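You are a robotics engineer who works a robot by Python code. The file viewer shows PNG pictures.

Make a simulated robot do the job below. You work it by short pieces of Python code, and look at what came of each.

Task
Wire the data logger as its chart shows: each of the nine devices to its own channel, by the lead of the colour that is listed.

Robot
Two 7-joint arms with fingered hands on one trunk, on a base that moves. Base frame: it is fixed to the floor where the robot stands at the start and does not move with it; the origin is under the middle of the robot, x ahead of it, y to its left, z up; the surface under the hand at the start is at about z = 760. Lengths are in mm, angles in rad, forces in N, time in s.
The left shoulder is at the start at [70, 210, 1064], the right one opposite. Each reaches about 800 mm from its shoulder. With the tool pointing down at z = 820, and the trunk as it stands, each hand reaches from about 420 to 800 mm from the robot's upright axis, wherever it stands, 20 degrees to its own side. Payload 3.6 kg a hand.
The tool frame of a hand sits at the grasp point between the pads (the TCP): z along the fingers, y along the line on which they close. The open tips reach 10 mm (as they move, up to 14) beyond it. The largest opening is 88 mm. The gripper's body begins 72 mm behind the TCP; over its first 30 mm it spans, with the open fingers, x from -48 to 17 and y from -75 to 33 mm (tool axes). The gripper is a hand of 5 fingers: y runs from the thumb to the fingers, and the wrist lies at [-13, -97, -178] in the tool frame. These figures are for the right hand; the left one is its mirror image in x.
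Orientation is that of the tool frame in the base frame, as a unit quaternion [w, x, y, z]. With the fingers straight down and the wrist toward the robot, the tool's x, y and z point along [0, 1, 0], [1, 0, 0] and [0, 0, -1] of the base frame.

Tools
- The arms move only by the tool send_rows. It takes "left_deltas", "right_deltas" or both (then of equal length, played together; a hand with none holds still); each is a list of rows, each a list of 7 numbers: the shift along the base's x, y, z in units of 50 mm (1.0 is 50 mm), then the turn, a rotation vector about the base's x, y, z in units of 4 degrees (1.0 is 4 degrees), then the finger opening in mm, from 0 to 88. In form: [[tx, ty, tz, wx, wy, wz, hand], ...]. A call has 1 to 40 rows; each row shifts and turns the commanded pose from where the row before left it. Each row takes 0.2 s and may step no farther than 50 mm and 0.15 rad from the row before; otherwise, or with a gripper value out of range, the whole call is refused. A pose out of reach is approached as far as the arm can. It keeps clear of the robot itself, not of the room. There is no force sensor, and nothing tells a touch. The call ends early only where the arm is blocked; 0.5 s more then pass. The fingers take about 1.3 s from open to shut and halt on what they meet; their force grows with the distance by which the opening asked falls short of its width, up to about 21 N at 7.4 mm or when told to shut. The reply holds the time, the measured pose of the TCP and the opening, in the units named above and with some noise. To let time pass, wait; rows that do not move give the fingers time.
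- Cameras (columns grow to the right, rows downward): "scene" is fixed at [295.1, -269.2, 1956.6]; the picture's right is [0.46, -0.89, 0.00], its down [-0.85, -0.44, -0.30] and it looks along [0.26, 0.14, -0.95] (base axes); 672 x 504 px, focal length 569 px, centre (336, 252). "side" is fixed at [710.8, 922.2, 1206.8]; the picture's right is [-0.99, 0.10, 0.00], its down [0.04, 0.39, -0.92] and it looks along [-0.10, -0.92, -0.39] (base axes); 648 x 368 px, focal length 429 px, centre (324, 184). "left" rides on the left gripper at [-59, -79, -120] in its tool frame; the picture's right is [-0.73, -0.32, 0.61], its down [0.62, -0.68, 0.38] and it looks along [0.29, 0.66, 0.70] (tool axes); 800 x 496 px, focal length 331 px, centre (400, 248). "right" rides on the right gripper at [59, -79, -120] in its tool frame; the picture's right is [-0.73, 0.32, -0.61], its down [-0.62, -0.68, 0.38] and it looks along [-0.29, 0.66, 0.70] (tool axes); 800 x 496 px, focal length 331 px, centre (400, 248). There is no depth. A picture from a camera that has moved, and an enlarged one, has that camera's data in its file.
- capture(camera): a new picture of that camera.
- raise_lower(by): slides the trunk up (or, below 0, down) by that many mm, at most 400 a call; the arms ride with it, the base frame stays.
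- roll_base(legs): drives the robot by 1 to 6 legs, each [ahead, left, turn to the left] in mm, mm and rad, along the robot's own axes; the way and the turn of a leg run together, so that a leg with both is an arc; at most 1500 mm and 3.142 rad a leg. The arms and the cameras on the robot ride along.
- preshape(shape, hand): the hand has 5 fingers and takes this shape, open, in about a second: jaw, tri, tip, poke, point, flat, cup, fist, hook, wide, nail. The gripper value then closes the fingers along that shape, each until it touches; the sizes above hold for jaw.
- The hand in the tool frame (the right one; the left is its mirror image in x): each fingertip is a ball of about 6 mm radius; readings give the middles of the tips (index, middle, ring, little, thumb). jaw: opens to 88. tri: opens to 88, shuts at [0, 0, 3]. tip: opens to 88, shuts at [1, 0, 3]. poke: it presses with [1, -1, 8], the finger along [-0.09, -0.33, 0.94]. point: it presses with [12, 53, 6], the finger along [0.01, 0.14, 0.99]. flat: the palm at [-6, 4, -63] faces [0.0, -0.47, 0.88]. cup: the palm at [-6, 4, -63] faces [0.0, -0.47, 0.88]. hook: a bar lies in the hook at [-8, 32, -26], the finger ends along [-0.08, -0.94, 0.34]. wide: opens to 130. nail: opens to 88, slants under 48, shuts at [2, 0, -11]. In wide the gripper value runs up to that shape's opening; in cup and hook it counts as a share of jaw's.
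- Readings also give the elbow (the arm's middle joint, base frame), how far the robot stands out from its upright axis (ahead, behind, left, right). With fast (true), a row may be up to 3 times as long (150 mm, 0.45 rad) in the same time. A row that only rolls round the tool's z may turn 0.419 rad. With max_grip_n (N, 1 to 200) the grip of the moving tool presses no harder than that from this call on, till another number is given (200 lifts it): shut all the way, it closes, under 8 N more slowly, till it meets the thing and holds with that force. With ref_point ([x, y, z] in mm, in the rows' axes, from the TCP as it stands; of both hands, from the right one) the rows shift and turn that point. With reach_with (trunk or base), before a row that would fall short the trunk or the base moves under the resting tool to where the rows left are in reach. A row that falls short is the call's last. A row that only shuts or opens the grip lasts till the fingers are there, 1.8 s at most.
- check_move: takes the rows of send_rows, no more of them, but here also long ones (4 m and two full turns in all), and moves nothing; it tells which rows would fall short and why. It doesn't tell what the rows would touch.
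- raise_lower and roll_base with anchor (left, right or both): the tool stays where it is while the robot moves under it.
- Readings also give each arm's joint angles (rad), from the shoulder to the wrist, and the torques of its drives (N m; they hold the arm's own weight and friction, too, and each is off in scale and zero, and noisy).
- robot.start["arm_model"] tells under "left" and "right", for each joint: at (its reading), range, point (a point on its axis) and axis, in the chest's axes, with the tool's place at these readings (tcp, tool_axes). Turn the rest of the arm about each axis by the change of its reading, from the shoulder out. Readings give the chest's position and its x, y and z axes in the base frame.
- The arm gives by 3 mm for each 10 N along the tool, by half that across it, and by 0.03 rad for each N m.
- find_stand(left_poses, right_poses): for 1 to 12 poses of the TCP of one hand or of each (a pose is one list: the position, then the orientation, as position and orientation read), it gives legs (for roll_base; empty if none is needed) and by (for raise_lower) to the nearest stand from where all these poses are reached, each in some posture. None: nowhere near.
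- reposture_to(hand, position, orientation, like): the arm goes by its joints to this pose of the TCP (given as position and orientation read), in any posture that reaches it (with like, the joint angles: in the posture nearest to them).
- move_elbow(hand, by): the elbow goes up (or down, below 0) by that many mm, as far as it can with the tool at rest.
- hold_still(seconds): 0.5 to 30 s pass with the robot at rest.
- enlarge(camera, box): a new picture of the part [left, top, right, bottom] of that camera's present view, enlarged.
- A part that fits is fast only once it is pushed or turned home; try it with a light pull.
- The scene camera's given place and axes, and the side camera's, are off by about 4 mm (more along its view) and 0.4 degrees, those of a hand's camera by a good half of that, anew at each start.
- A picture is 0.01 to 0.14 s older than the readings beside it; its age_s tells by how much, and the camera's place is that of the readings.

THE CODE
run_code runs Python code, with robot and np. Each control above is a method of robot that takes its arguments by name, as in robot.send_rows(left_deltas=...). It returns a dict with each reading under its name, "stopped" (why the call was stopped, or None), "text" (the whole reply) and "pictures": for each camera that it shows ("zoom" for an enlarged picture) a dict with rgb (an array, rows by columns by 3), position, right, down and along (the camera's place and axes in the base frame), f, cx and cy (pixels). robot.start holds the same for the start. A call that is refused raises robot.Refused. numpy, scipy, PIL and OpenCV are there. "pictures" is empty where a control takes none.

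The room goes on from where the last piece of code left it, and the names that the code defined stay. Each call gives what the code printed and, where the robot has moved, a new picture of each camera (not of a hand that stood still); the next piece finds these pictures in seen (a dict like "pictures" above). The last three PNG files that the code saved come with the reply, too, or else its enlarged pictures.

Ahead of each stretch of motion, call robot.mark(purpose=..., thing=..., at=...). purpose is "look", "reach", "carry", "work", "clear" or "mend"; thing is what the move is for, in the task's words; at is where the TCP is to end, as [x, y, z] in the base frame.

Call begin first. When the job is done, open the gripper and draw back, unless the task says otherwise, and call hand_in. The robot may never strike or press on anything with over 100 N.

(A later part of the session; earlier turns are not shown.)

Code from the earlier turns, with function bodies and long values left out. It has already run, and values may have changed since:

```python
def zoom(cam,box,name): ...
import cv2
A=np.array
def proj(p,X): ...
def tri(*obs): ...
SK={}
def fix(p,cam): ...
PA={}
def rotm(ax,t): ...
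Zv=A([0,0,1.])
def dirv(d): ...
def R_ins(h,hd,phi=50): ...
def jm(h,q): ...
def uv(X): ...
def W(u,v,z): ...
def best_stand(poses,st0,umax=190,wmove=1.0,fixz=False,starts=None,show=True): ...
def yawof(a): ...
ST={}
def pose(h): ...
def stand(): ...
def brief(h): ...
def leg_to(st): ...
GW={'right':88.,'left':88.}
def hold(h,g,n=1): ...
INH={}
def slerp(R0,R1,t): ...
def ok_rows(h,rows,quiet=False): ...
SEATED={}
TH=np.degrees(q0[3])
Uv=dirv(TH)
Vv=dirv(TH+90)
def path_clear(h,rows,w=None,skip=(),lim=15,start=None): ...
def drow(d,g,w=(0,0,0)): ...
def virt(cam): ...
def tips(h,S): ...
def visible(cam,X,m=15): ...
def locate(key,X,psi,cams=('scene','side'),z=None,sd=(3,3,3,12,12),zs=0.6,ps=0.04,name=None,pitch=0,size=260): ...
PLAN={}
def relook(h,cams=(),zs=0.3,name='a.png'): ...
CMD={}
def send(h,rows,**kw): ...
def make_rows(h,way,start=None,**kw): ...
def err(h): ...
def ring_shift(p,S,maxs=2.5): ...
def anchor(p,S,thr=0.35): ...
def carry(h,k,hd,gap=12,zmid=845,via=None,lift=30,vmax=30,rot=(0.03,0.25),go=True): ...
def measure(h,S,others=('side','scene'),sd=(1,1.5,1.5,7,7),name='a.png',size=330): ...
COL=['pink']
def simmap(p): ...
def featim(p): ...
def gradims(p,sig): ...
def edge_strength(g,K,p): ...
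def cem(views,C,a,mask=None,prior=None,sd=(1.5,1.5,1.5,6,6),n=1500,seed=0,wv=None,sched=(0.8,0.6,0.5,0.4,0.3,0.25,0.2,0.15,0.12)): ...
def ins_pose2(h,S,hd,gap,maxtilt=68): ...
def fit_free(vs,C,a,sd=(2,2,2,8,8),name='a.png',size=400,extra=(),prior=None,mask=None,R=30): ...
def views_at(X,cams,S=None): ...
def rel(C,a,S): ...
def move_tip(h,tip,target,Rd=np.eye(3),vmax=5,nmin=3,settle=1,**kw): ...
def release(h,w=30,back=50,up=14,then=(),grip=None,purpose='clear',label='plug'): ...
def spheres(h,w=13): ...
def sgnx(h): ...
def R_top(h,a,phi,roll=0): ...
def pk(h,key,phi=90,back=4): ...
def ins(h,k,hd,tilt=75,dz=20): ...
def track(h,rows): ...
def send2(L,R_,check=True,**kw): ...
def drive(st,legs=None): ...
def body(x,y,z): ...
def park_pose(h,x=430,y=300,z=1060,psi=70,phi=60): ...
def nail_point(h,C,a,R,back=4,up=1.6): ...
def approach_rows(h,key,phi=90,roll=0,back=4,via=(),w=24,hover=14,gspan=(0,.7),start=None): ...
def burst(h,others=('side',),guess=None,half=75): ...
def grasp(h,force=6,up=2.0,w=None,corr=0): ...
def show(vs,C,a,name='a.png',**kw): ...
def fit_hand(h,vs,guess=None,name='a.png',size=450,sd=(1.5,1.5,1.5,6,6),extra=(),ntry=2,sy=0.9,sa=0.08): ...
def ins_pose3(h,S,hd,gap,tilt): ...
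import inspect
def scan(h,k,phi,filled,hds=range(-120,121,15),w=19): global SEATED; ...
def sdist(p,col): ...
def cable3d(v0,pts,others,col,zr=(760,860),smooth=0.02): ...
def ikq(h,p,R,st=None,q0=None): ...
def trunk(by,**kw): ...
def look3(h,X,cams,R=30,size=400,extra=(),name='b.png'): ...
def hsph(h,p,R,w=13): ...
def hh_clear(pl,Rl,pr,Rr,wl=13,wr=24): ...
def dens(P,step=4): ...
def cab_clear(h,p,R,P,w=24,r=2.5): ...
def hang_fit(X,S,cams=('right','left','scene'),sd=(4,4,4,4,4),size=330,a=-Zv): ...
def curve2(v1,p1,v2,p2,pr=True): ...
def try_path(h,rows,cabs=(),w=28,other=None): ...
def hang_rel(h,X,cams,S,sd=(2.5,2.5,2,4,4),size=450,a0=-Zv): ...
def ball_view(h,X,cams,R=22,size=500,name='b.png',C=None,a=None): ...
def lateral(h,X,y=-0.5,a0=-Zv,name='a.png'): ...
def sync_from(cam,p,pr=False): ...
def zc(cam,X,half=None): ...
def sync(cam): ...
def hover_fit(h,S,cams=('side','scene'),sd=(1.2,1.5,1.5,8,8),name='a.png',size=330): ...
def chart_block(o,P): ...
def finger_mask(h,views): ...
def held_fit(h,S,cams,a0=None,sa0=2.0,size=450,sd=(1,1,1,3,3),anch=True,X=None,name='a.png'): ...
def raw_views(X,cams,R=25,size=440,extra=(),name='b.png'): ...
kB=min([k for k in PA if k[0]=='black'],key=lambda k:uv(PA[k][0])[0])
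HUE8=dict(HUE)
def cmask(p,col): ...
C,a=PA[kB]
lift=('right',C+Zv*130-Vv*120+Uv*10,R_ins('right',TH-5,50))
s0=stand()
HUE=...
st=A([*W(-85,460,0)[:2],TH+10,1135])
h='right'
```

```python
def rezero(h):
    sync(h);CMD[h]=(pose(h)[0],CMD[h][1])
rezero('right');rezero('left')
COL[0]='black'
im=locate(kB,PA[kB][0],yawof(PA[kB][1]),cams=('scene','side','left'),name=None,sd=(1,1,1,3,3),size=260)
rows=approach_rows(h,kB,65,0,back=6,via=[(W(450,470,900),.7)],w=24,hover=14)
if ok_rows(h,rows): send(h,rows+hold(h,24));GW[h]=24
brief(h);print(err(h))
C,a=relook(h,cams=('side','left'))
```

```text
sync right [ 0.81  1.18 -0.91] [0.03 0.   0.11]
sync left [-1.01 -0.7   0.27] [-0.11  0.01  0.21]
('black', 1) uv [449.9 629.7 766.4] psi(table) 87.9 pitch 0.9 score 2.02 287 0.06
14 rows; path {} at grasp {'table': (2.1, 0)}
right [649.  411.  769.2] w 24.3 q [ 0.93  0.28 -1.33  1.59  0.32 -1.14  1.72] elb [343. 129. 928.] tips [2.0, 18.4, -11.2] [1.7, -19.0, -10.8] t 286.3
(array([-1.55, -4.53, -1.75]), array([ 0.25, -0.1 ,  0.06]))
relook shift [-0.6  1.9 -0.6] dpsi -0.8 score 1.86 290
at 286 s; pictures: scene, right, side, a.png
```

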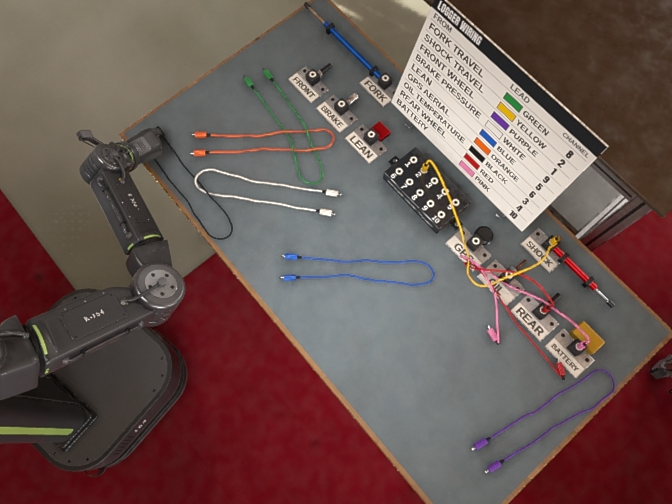

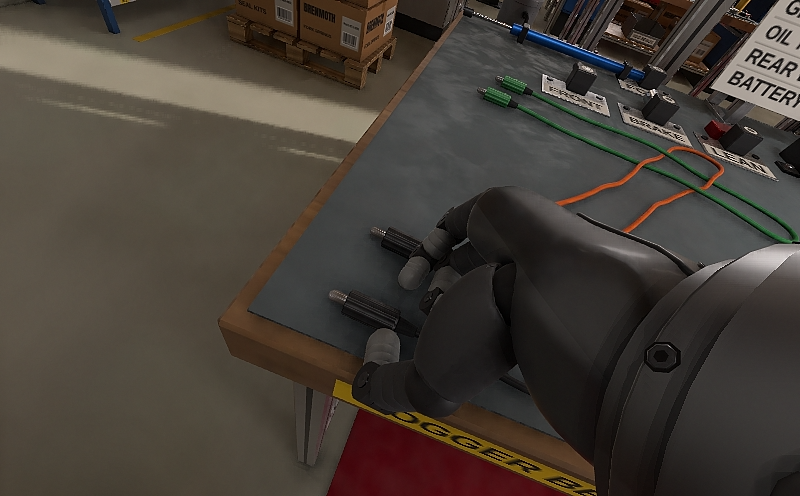

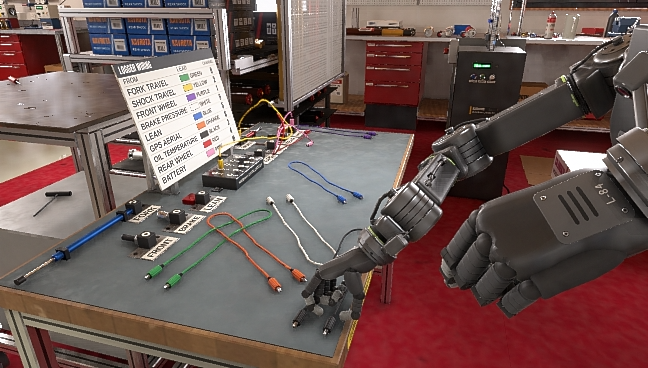

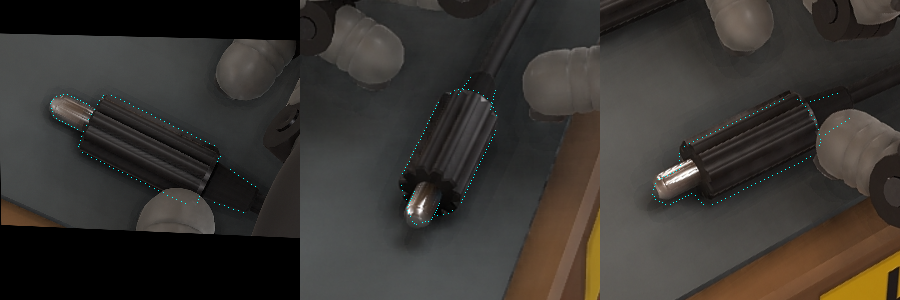

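```python
rezero(h)
C,a=PLAN[h]['fit'];C=A([C[0],C[1],765.5]);a=a*[1,1,0];a/=np.linalg.norm(a);PLAN[h]['fit']=(C,a)
grasp(h,force=8,up=1.8);GW[h]=0
brief(h)
robot.mark(purpose='carry',thing='black plug to channel 3',at=(SK['3']+Zv*20).tolist())
send(h,[drow(Zv*5,0),drow(Zv*8,0),drow(Zv*10,0)]+hold(h,0),max_grip_n=14)
C,a=held_fit(h,None,('side','left'),size=330)
```

```text
sync right [0. 0. 0.] [-0. -0.  0.]
closed err [-0.73 -2.34 -0.29] z [766.9 768.6] dF [-0.4  0.1  0. ]
right [649.8 415.  756. ] w 6.9 q [ 0.92  0.26 -1.34  1.55  0.29 -1.14  1.73] elb [341. 136. 924.] tips [2.6, 7.1, -10.9] [2.0, -13.4, -12.9] t 289.1
c [ 7.38 -3.07 -7.61] phi 69.7 ay -5.1 along 5.55 out 1.67 score 1.58
at 290 s; pictures: scene, right, side, a.png
```

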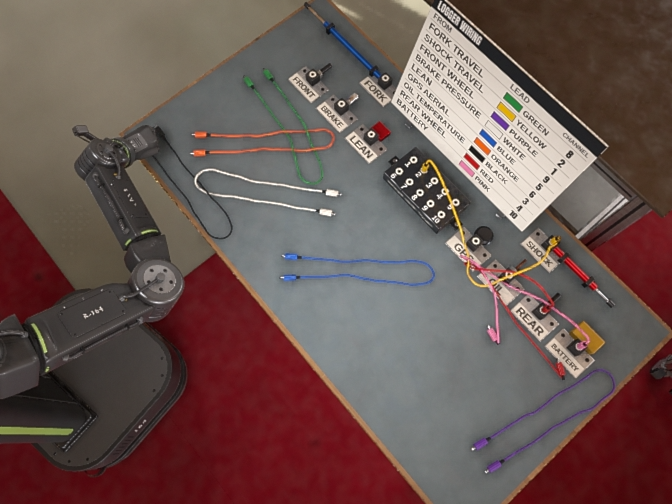

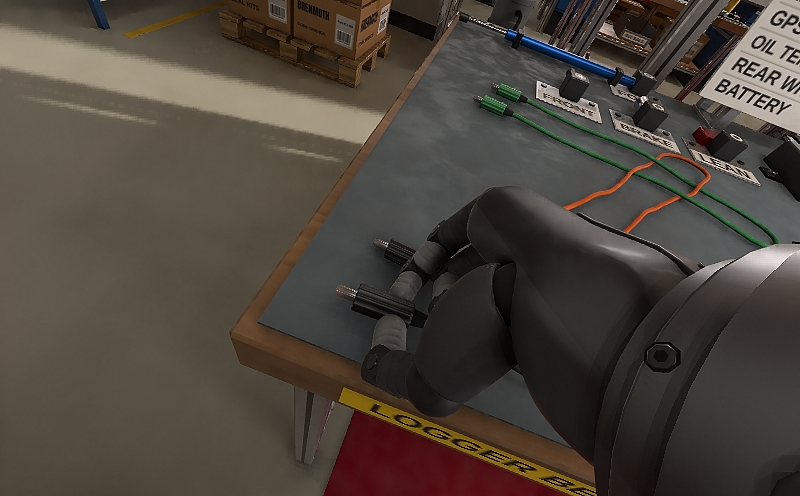

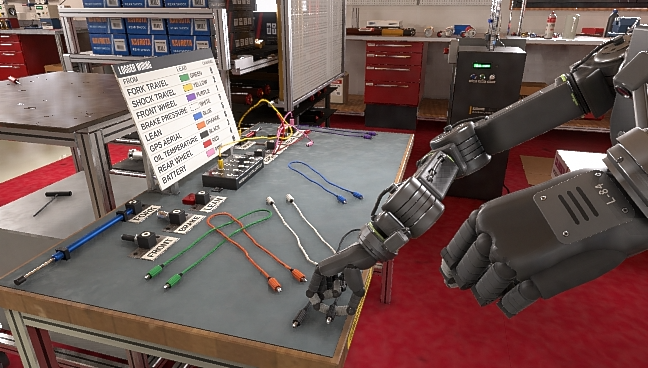

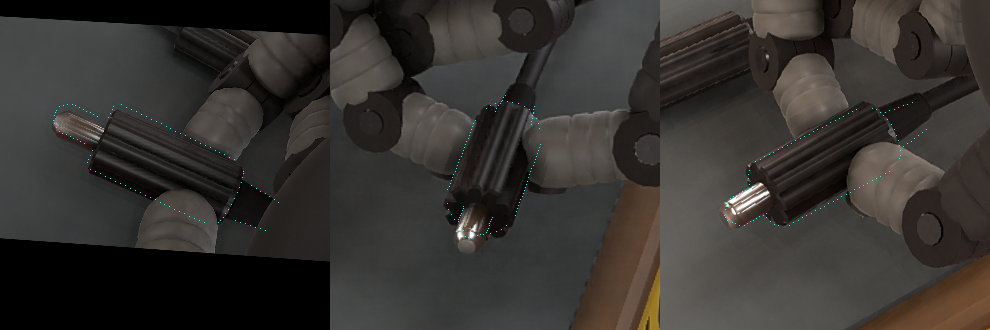

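```python
way=[(W(468,590,835),R_ins(h,TH-62,25)),(W(495,470,885),R_ins(h,TH-15,25)),(W(500,310,905),R_ins(h,TH-8,32)),(W(485,140,925),R_ins(h,TH-5,62))]
rows=make_rows(h,way,vmax=36)
print(len(rows),path_clear(h,rows))
if ok_rows(h,rows): send(h,rows,max_grip_n=16)
brief(h)
C,a=held_fit(h,None,('side',),size=330,sd=(1.5,1.5,1.5,8,8))
```

```text
26 {}
right [501.9 -50.8 925.7] w 5.0 q [ 1.75  1.73 -2.    1.97  2.23 -0.23 -2.09] elb [  30.  -62. 1088.] tips [3.4, 7.3, -10.5] [2.7, -11.2, -12.2] t 296.4
c [ 7.7  -2.34 -6.53] phi 69.0 ay -0.8 along 6.07 out 2.83 score 1.58
at 296 s; pictures: scene, right, side, a.png
```

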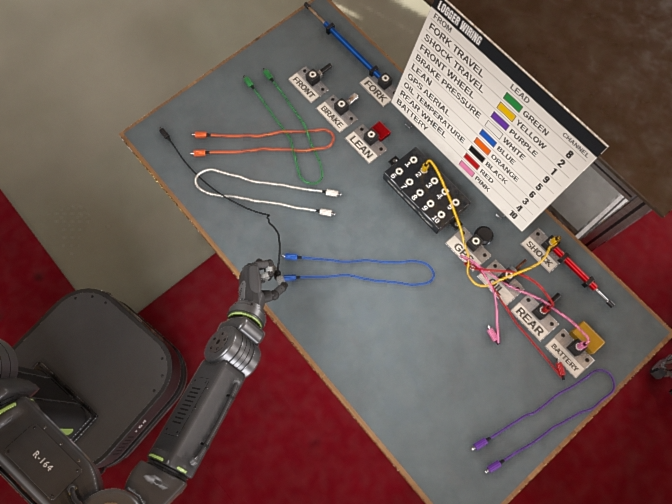

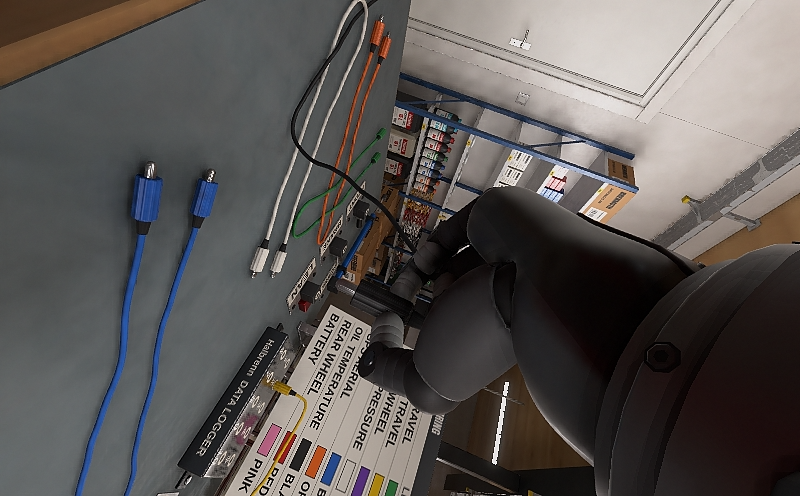

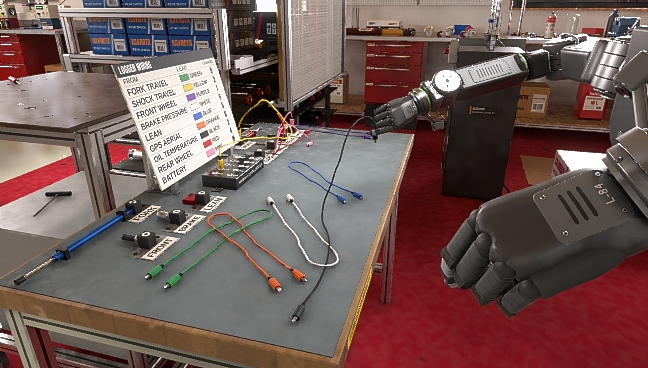

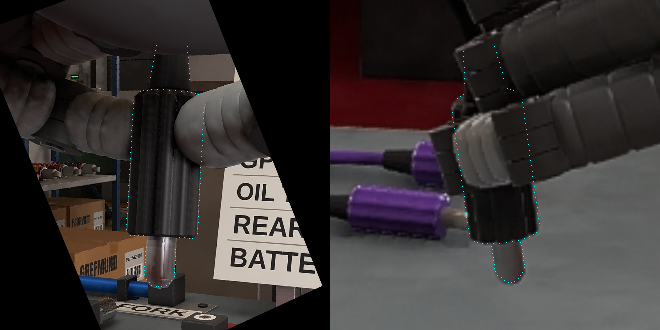

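```python
st=A([*W(-85,165,0)[:2],TH+10,1108])
drive(st)
print(uv(pose('right')[0]))
zoom('scene',[150,100,370,320],'s1')
C,a=held_fit(h,None,('side',),size=330,sd=(1.5,1.5,1.5,8,8))
```

```text
stand [-85.2 163.4] 10.4 1105.8 [array([ 1.38, -1.44,  1.83]), array([-1.06, -1.21,  0.2 ])]
[ 487.8 -153.3  925.2]
c [ 7.65 -3.09 -7.47] phi 70.0 ay -3.1 along 6.19 out 1.57 score 1.85
at 300 s; pictures: scene, right, left, side, s1.png, a.png
```

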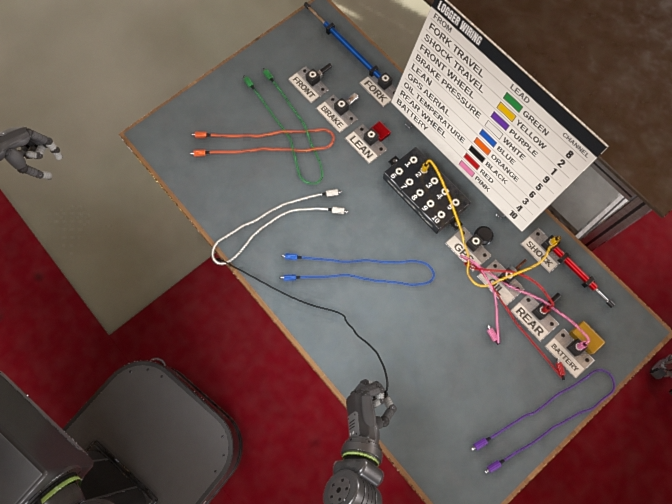

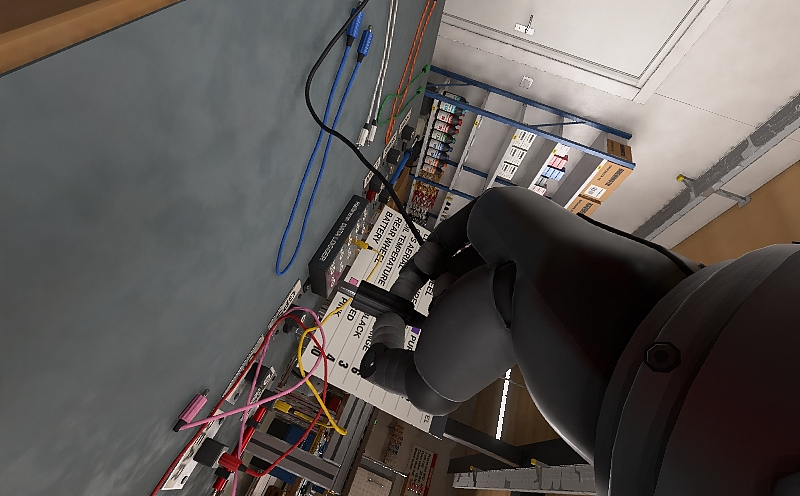

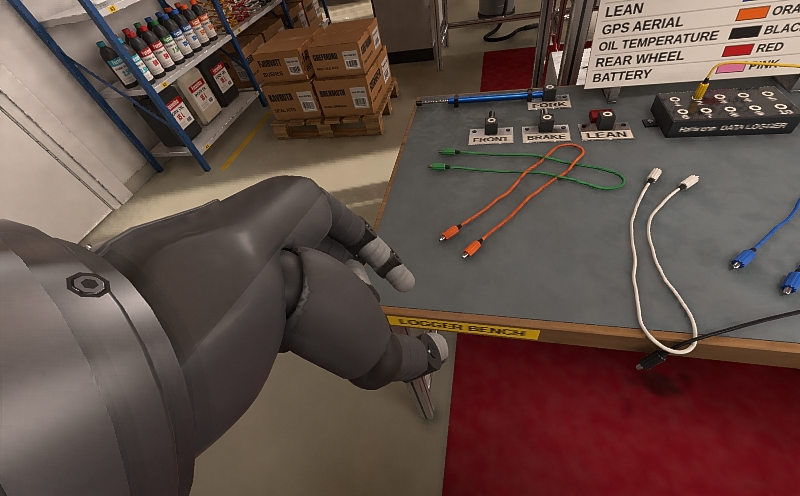

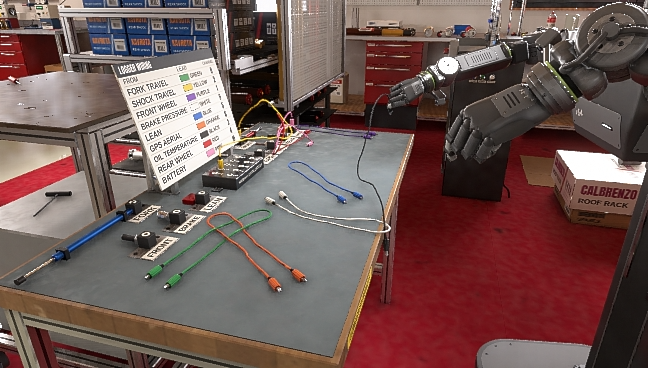

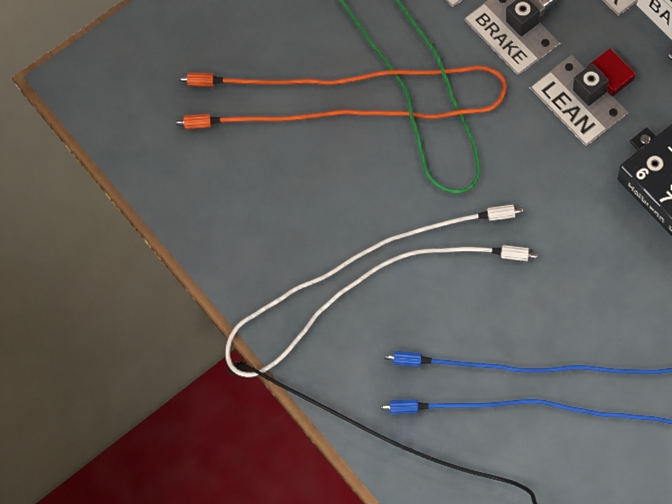

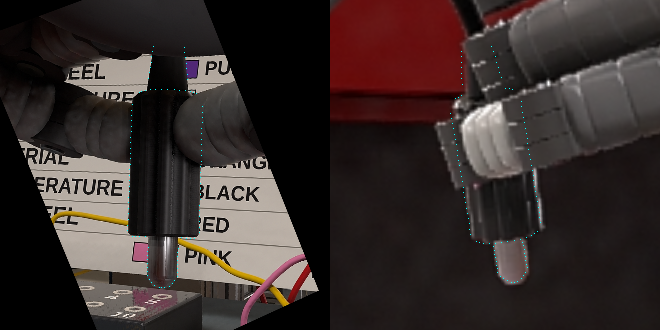

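```python
import re
t=robot.start['text'];print([m_ for m_ in re.split(r'\n',t) if 'trunk' in m_.lower() or 'chest' in m_.lower()])
Xe,res=tri((fix(seen['left'],'left'),650,362),(fix(seen['scene'],'scene'),228.6,260),(fix(seen['side'],'side'),385,262));print(uv(Xe),res)
Rr=rotm(dirv(TH-5),np.radians(-22))@R_ins(h,TH-5,73);print('plug top leans',uv(-Rr@INH[h][1]*57))
way=[(W(478,-40,1060),slerp(CMD[h][1],Rr,.6)),(W(465,140,1205),Rr)]
rows=make_rows(h,way,vmax=36);print(len(rows),ok_rows(h,rows))
q,e,P=ikq(h,*way[-1],q0=A(ST[h+'_joint angles']));print(np.round(q,2),round(e,1),round(jm(h,q).min(),2))
```

```text
['trunk travel left (down, up): [-600.0, 340.0]', 'chest position: [2.8, -0.2, 1067.7]', 'chest axes: [[1.0, 0.0, -0.0024], [0.0, 1.0, -0.0001], [0.0024, 0.0001, 1.0]]']
[422.6 299.1 682.3] [8.26, 11.85, 14.03]
plug top leans [-0.9 24.3 51.5]
14 True
[ 2.28  0.79 -1.71  2.05  1.2  -1.1  -0.54] 0.0 0.32
at 300 s; pictures: scene, side
```

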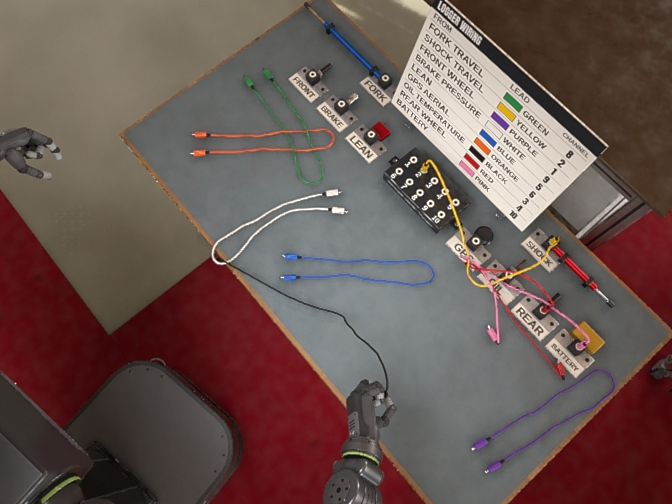

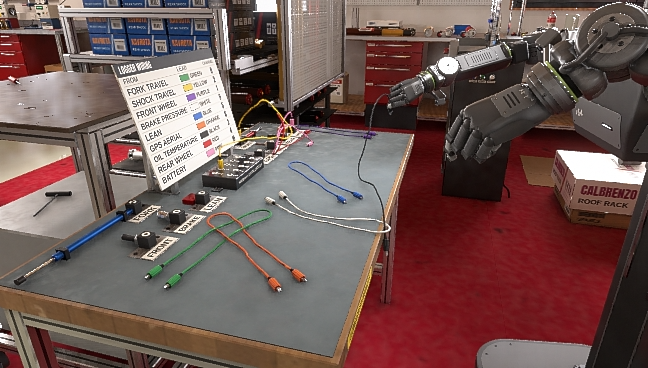

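```python
way=[(W(470,-20,1110),slerp(CMD[h][1],Rr,.6)),(W(428,205,1265),Rr)]
rows=make_rows(h,way,vmax=36)
robot.mark(purpose='mend',thing='black lead, lifted free of the white one',at=(way[-1][0]+Zv*170).tolist())
pl_,Rl_=pose('left');print(len(rows),hh_clear(pl_,Rl_,*way[-1]))
if ok_rows(h,rows): send(h,rows)
brief(h)
zoom('left',[560,200,800,450],'l1')
C,a=held_fit(h,None,(),size=330,sd=(1.5,1.5,1.5,8,8))
```

```text
17 (np.float64(294.1), (np.int64(27), np.int64(4)))
right [ 474.1   32.  1266.4] w 5.2 q [ 2.38  0.56 -1.61  1.91  1.32 -1.22 -0.48] elb [ 167. -209. 1298.] tips [3.4, 7.3, -10.5] [1.5, -11.4, -11.7] t 304.1
c [ 5.61 -1.85 -6.06] phi 59.8 ay -0.1 along 5.26 out 2.76 score 0.83
at 305 s; pictures: scene, right, side, l1.png, a.png
```

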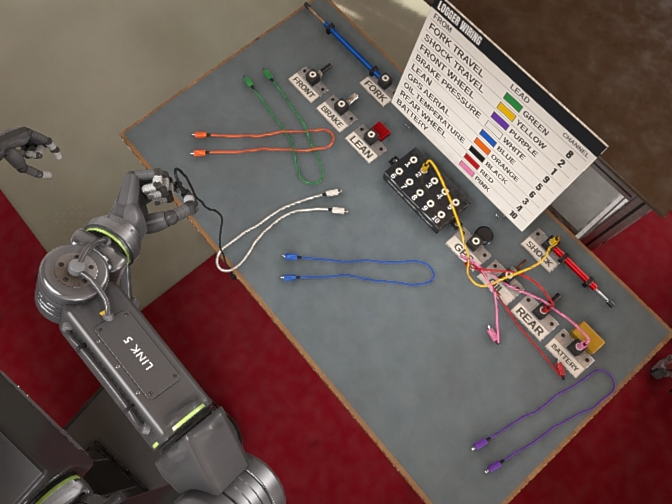

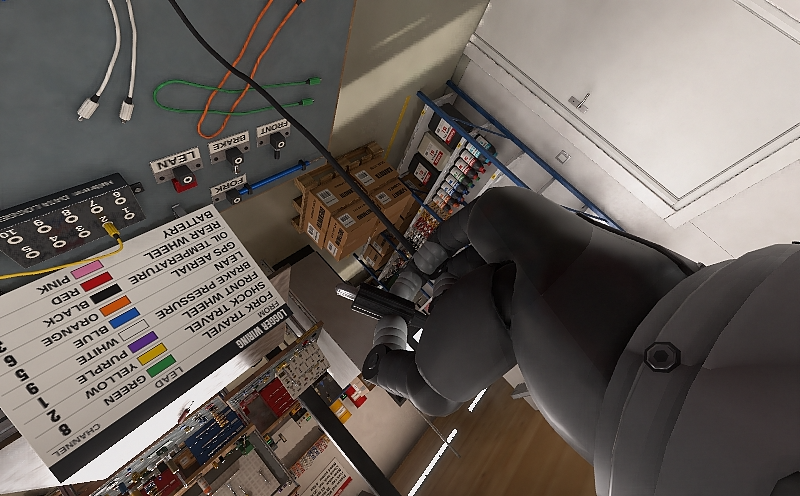

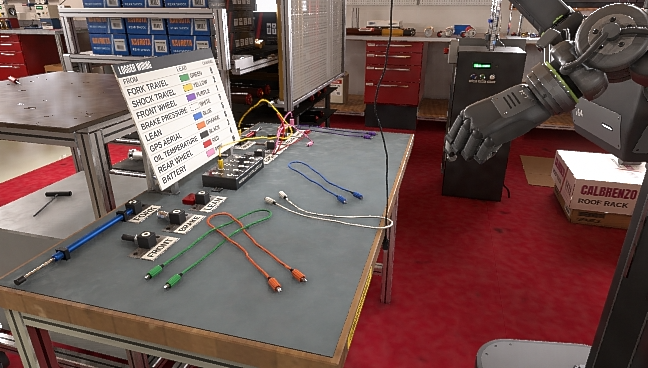

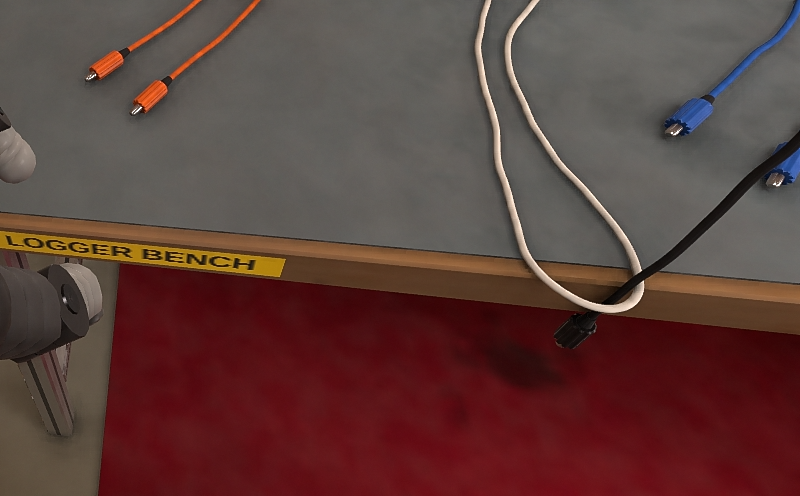

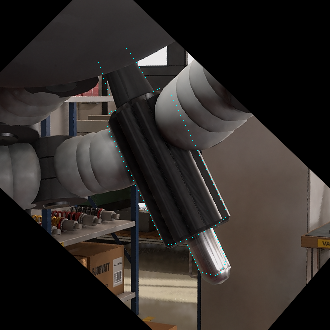

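```python
trunk(150)
p=virt('side');u0,v0=proj(p,W(430,260,800))
zoom('side',[int(u0-100),int(v0-57),int(u0+100),int(v0+57)],'d1')
C,a=held_fit(h,None,(),size=330,sd=(1.5,1.5,1.5,8,8))
```

```text
trunk 1254.1 [array([1.48, 1.26, 3.53]), array([ 1.49, -0.35,  2.2 ])]
c [ 4.95 -1.22 -4.03] phi 51.3 ay 1.9 along 6.4 out 3.95 score 0.74
at 308 s; pictures: scene, right, left, side, d1.png, a.png
```

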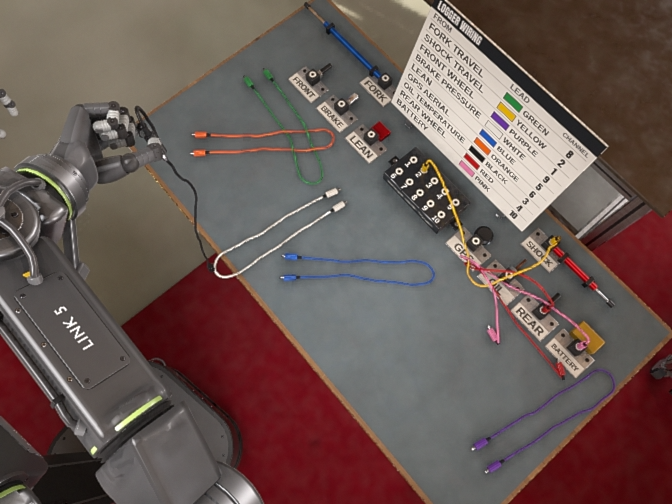

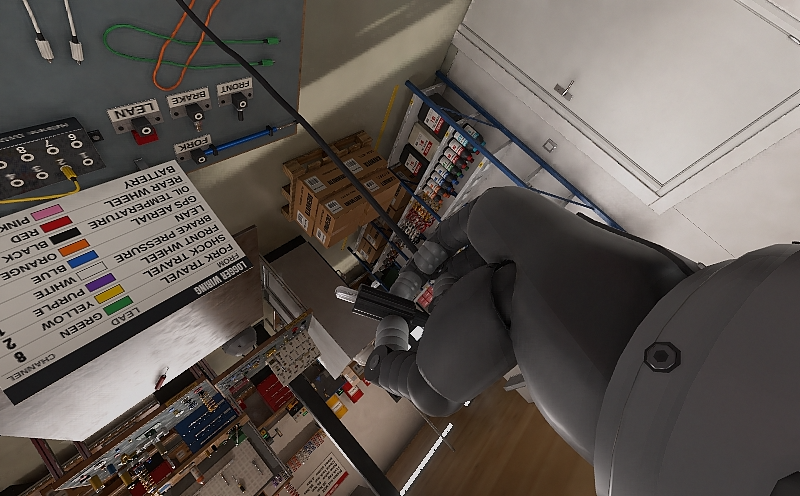

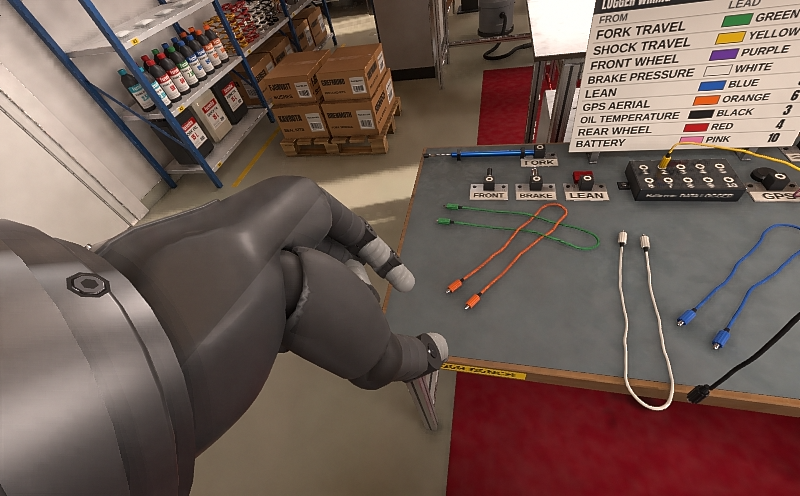

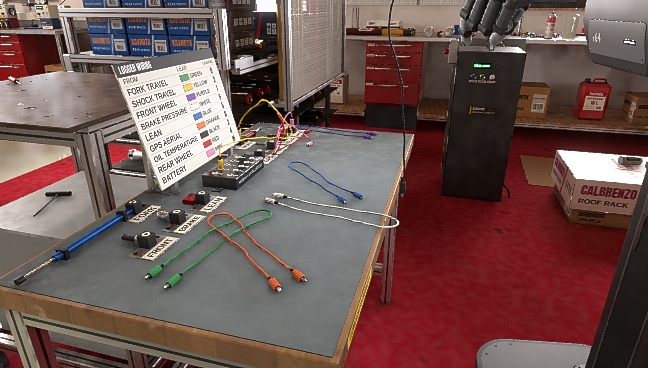

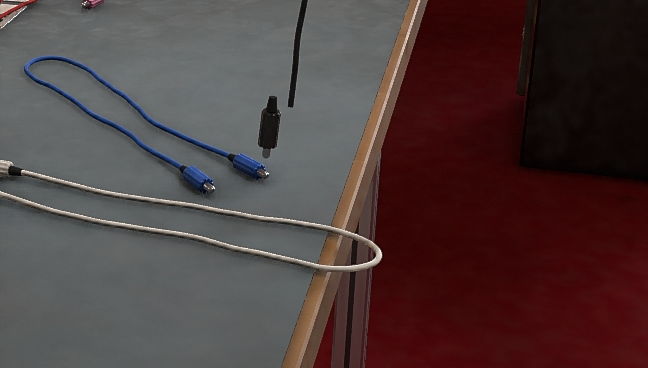

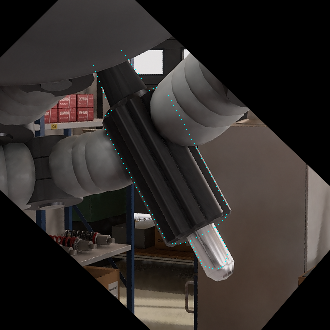

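```python
C,a=held_fit(h,None,(),size=330,sd=(1.5,1.5,1.5,8,8),name=None)
Rh=R_ins(h,TH+5,70)
st=A([*W(175,-60,0)[:2],TH+24,1110])
for nm,z,p,R in [('ch3',1110,*ins(h,'3',27,60)[1:]),('ch3',1180,*ins(h,'3',27,60)[1:]),('ch3',1254,*ins(h,'3',27,60)[1:]),('ch4',1110,*ins(h,'4',27,65)[1:]),('lay',1254,W(590,-200,1370),rotm(dirv(TH+5),np.radians(-22))@Rh),('mid',1254,W(700,-150,1150),Rh)]:
    s_=st.copy();s_[3]=z;q,e,P=ikq(h,p,R,s_,q0=A(ST[h+'_joint angles']));print(nm,z,np.round(q,2),round(e,1),round(jm(h,q).min(),2))
robot.mark(purpose='carry',thing='black plug to channel 3',at=(SK['3']+Zv*20).tolist())
drive(st)
print(uv(pose(h)[0]))
C,a=held_fit(h,None,(),size=330,sd=(1.5,1.5,1.5,8,8))
```

```text
c [ 5.07 -1.31 -4.26] phi 52.8 ay 1.8 along 6.24 out 3.86 score 0.78
ch3 1110 [ 1.46  0.46 -2.14  0.98  0.74  0.3  -0.26] 0.1 0.43
ch3 1180 [ 1.2   0.35 -1.9   0.68  0.39  0.4  -0.12] 0.1 0.64
ch3 1254 [ 0.99  0.15 -1.56  0.25  0.04  0.55 -0.1 ] 17.8 0.21
ch4 1110 [ 1.3   0.62 -1.83  1.09  0.44  0.26 -0.27] 0.0 0.73
lay 1254 [ 2.93  1.58 -1.75  2.48  1.78 -1.38 -0.89] 30.6 0.03
mid 1254 [ 1.15  1.79 -1.32  2.48  0.27 -0.37 -0.04] 22.5 0.03
stand [174.9 -62.3] 23.9 1255.1 [array([ 0.11, -0.06,  3.83]), array([ 0.01, -0.49,  2.9 ])]
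[ 664.8   97.  1415.3]
c [ 6.94 -1.8  -4.2 ] phi 57.2 ay -0.3 along 7.51 out 3.36 score 0.84
at 314 s; pictures: scene, right, left, side, a.png
```

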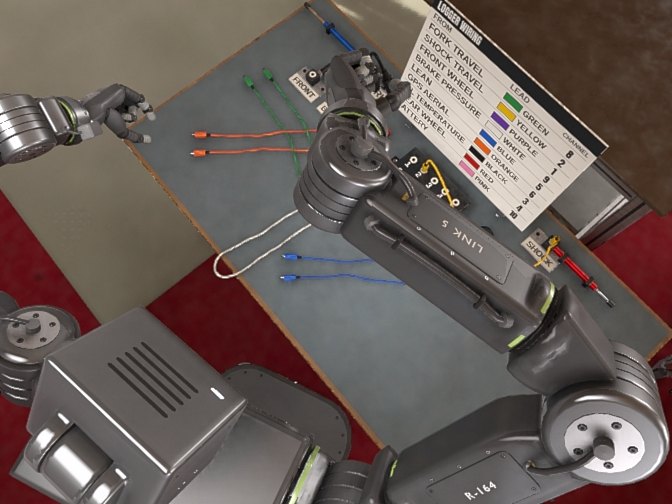

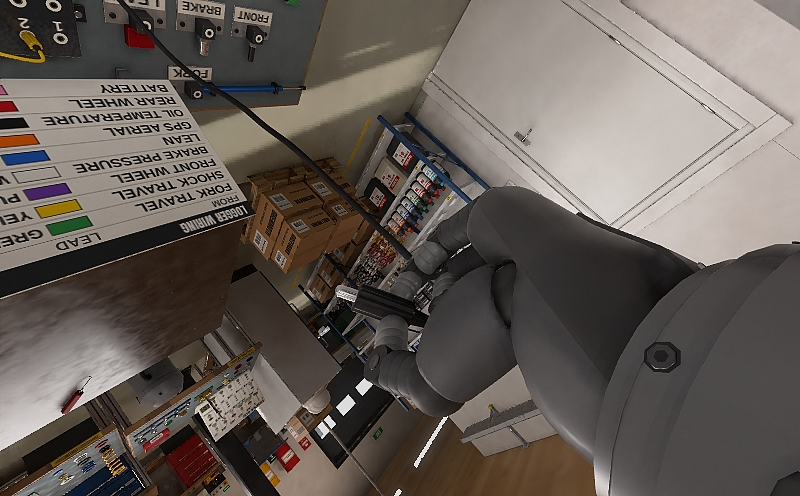

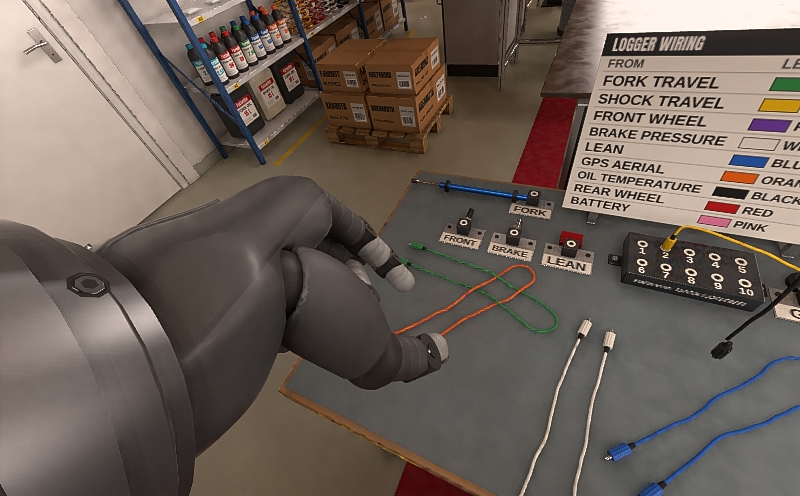

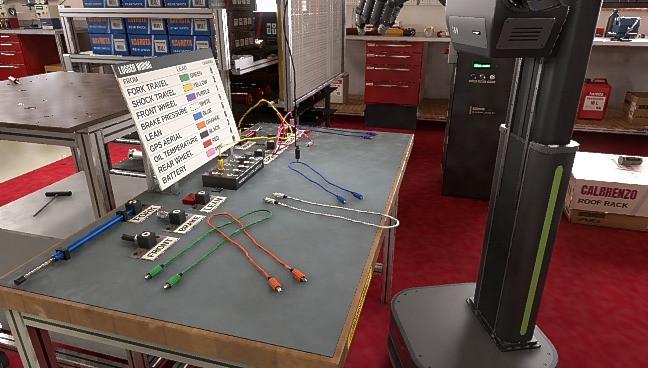

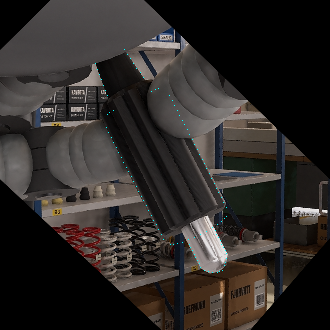

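```python
def Rh_(hd,tilt,roll=0): return rotm(dirv(TH+hd),np.radians(roll))@R_ins(h,TH+hd,tilt)
p0,R0=CMD[h]
for P1,hd,tl in[(W(660,-270,1385),0,58),(W(660,-270,1385),-15,58),(W(690,-230,1385),5,60)]:
    way=[(W(690,-60,1412),slerp(R0,Rh_(hd,tl,-20),.5)),(P1,Rh_(hd,tl,-20)),(W(740,-150,1200),Rh_(hd+8,58,-14)),(W(770,-30,1090),Rh_(20,58,-6))]
    rows=make_rows(h,way,vmax=36);print(len(rows),ok_rows(h,rows))
    q,e,P=ikq(h,*way[1],q0=A(ST[h+'_joint angles']));print(np.round(q,2),round(e,1),round(jm(h,q).min(),2))
```

```text
right hand would fall short: row 9, 10, 11 (row 9: joint 1, 6 at its end (1 is at the shoulder); short by 16.0 mm and 0.017 rad; another posture of the arm reaches the last pose; with reach_with the robot looks for a place from which the rows are in reach)
right fingertips at the last pose, as now bent (base frame): [[693.0, -303.0, 1095.0], [665.0, -308.0, 1125.0], [667.0, -309.0, 1140.0], [669.0, -308.0, 1151.0], [691.0, -322.0, 1100.0]]
24 False
[ 2.92  1.59 -1.88  2.16  1.72 -1.38 -1.03] 59.6 0.03
right hand would fall short: row 9, 10, 11 (row 9: joint 1, 6 at its end (1 is at the shoulder); short by 37.0 mm and 0.035 rad; another posture of the arm reaches the last pose; with reach_with the robot looks for a place from which the rows are in reach)
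right fingertips at the last pose, as now bent (base frame): [[693.0, -303.0, 1095.0], [665.0, -308.0, 1125.0], [667.0, -309.0, 1140.0], [669.0, -308.0, 1151.0], [691.0, -322.0, 1100.0]]
24 False
[ 2.94  1.52 -1.95  2.21  1.56 -1.38 -0.77] 76.2 0.03
right hand would fall short: row 10 (row 10: joint 1, 6 at its end (1 is at the shoulder); short by 12.0 mm and 0.017 rad; another posture of the arm reaches the last pose; with reach_with the robot looks for a place from which the rows are in reach)
right fingertips at the last pose, as now bent (base frame): [[693.0, -303.0, 1095.0], [665.0, -308.0, 1125.0], [667.0, -309.0, 1140.0], [669.0, -308.0, 1150.0], [692.0, -322.0, 1099.0]]
22 False
[ 2.94  1.47 -2.01  2.09  1.75 -1.38 -1.09] 14.3 0.03
at 317 s; pictures: scene, side
```

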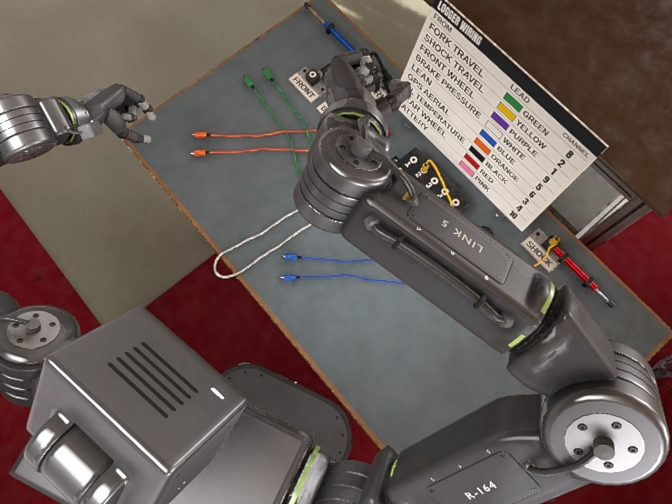

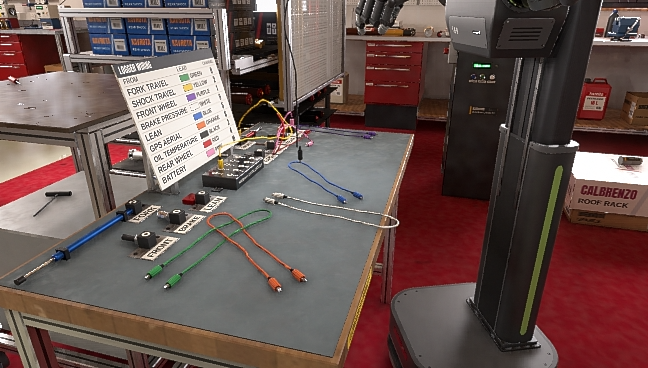

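```python
done=False
for P1,hd,tl in[(W(655,-190,1365),10,64),(W(665,-170,1365),12,64),(W(675,-150,1365),15,66)]:
    way=[(W(675,-40,1408),slerp(R0,Rh_(hd,tl,-20),.5)),(P1,Rh_(hd,tl,-20)),(W(700,-90,1270),Rh_(16,60,-18)),(W(735,20,1150),Rh_(20,58,-12)),(W(765,60,1080),Rh_(24,58,-6))]
    rows=make_rows(h,way,vmax=32)
    if ok_rows(h,rows,quiet=True): print(uv(P1),len(rows));send(h,rows);done=True;break
brief(h)
C,a=held_fit(h,None,('side',),size=330,sd=(1.5,1.5,1.5,8,8))
```

```text
[ 655. -190. 1365.] 24
right [ 731.4 -225.7 1082.9] w 5.0 q [ 1.65  0.93 -1.85  1.99  0.71 -0.45 -0.35] elb [ 429. -552. 1261.] tips [3.4, 7.3, -10.5] [1.5, -11.4, -11.7] t 326.3
c [ 7.11 -3.78 -7.16] phi 75.7 ay -10.8 along 5.72 out 2.62 score 1.77
at 326 s; pictures: scene, right, side, a.png
```

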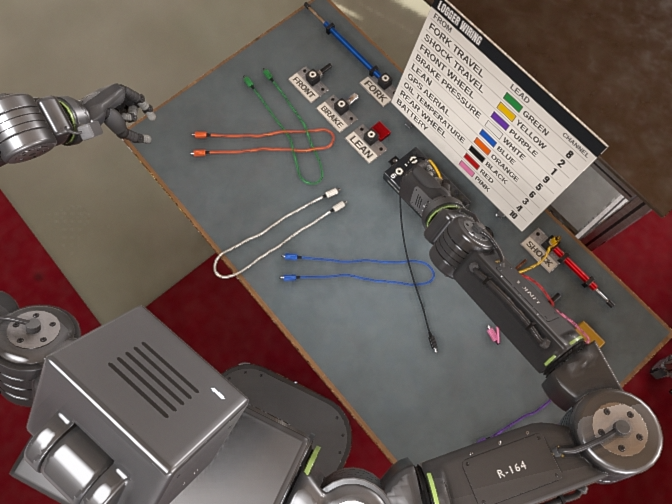

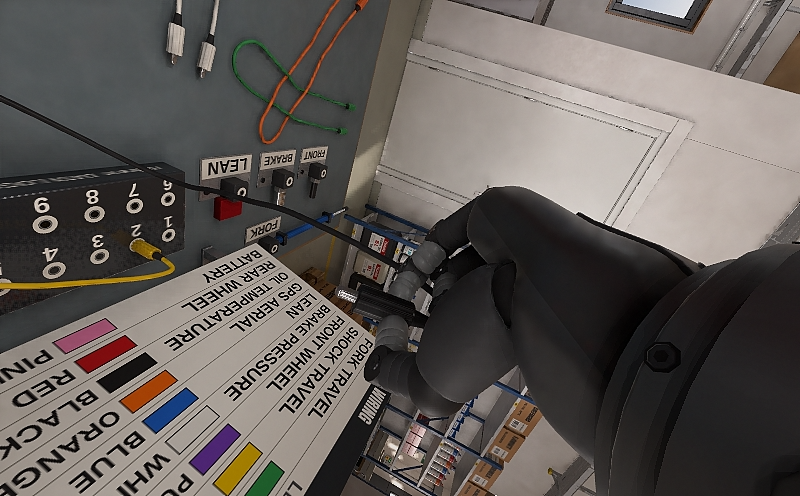

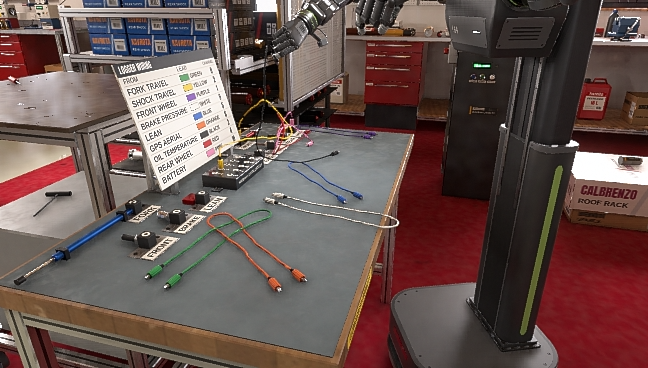

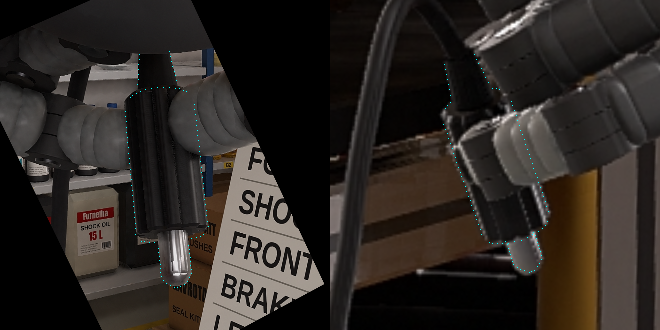

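```python
Rn=Rh_(24,66,0)
rows=make_rows(h,[(W(785,135,1062),Rh_(24,63,-3)),(W(800,175,1025),Rn)],vmax=30)
if ok_rows(h,rows): send(h,rows,max_grip_n=16)
trunk(-125)
brief(h)
C,a=held_fit(h,None,('side',),size=330,sd=(1.5,1.5,1.5,8,8))
```

```text
trunk 1131.7 [array([0.31, 0.94, 5.53]), array([-1.72,  2.64,  2.6 ])]
right [ 806.1 -131.7  903.1] w 5.0 q [ 1.26  0.58 -1.57  1.55  0.26 -0.34 -0.18] elb [ 478. -464. 1042.] tips [2.7, 6.3, -10.7] [1.2, -11.8, -12.1] t 330.6
c [ 8.04 -3.94 -8.24] phi 76.8 ay -5.5 along 6.74 out 1.68 score 1.72
at 331 s; pictures: scene, right, left, side, a.png
```

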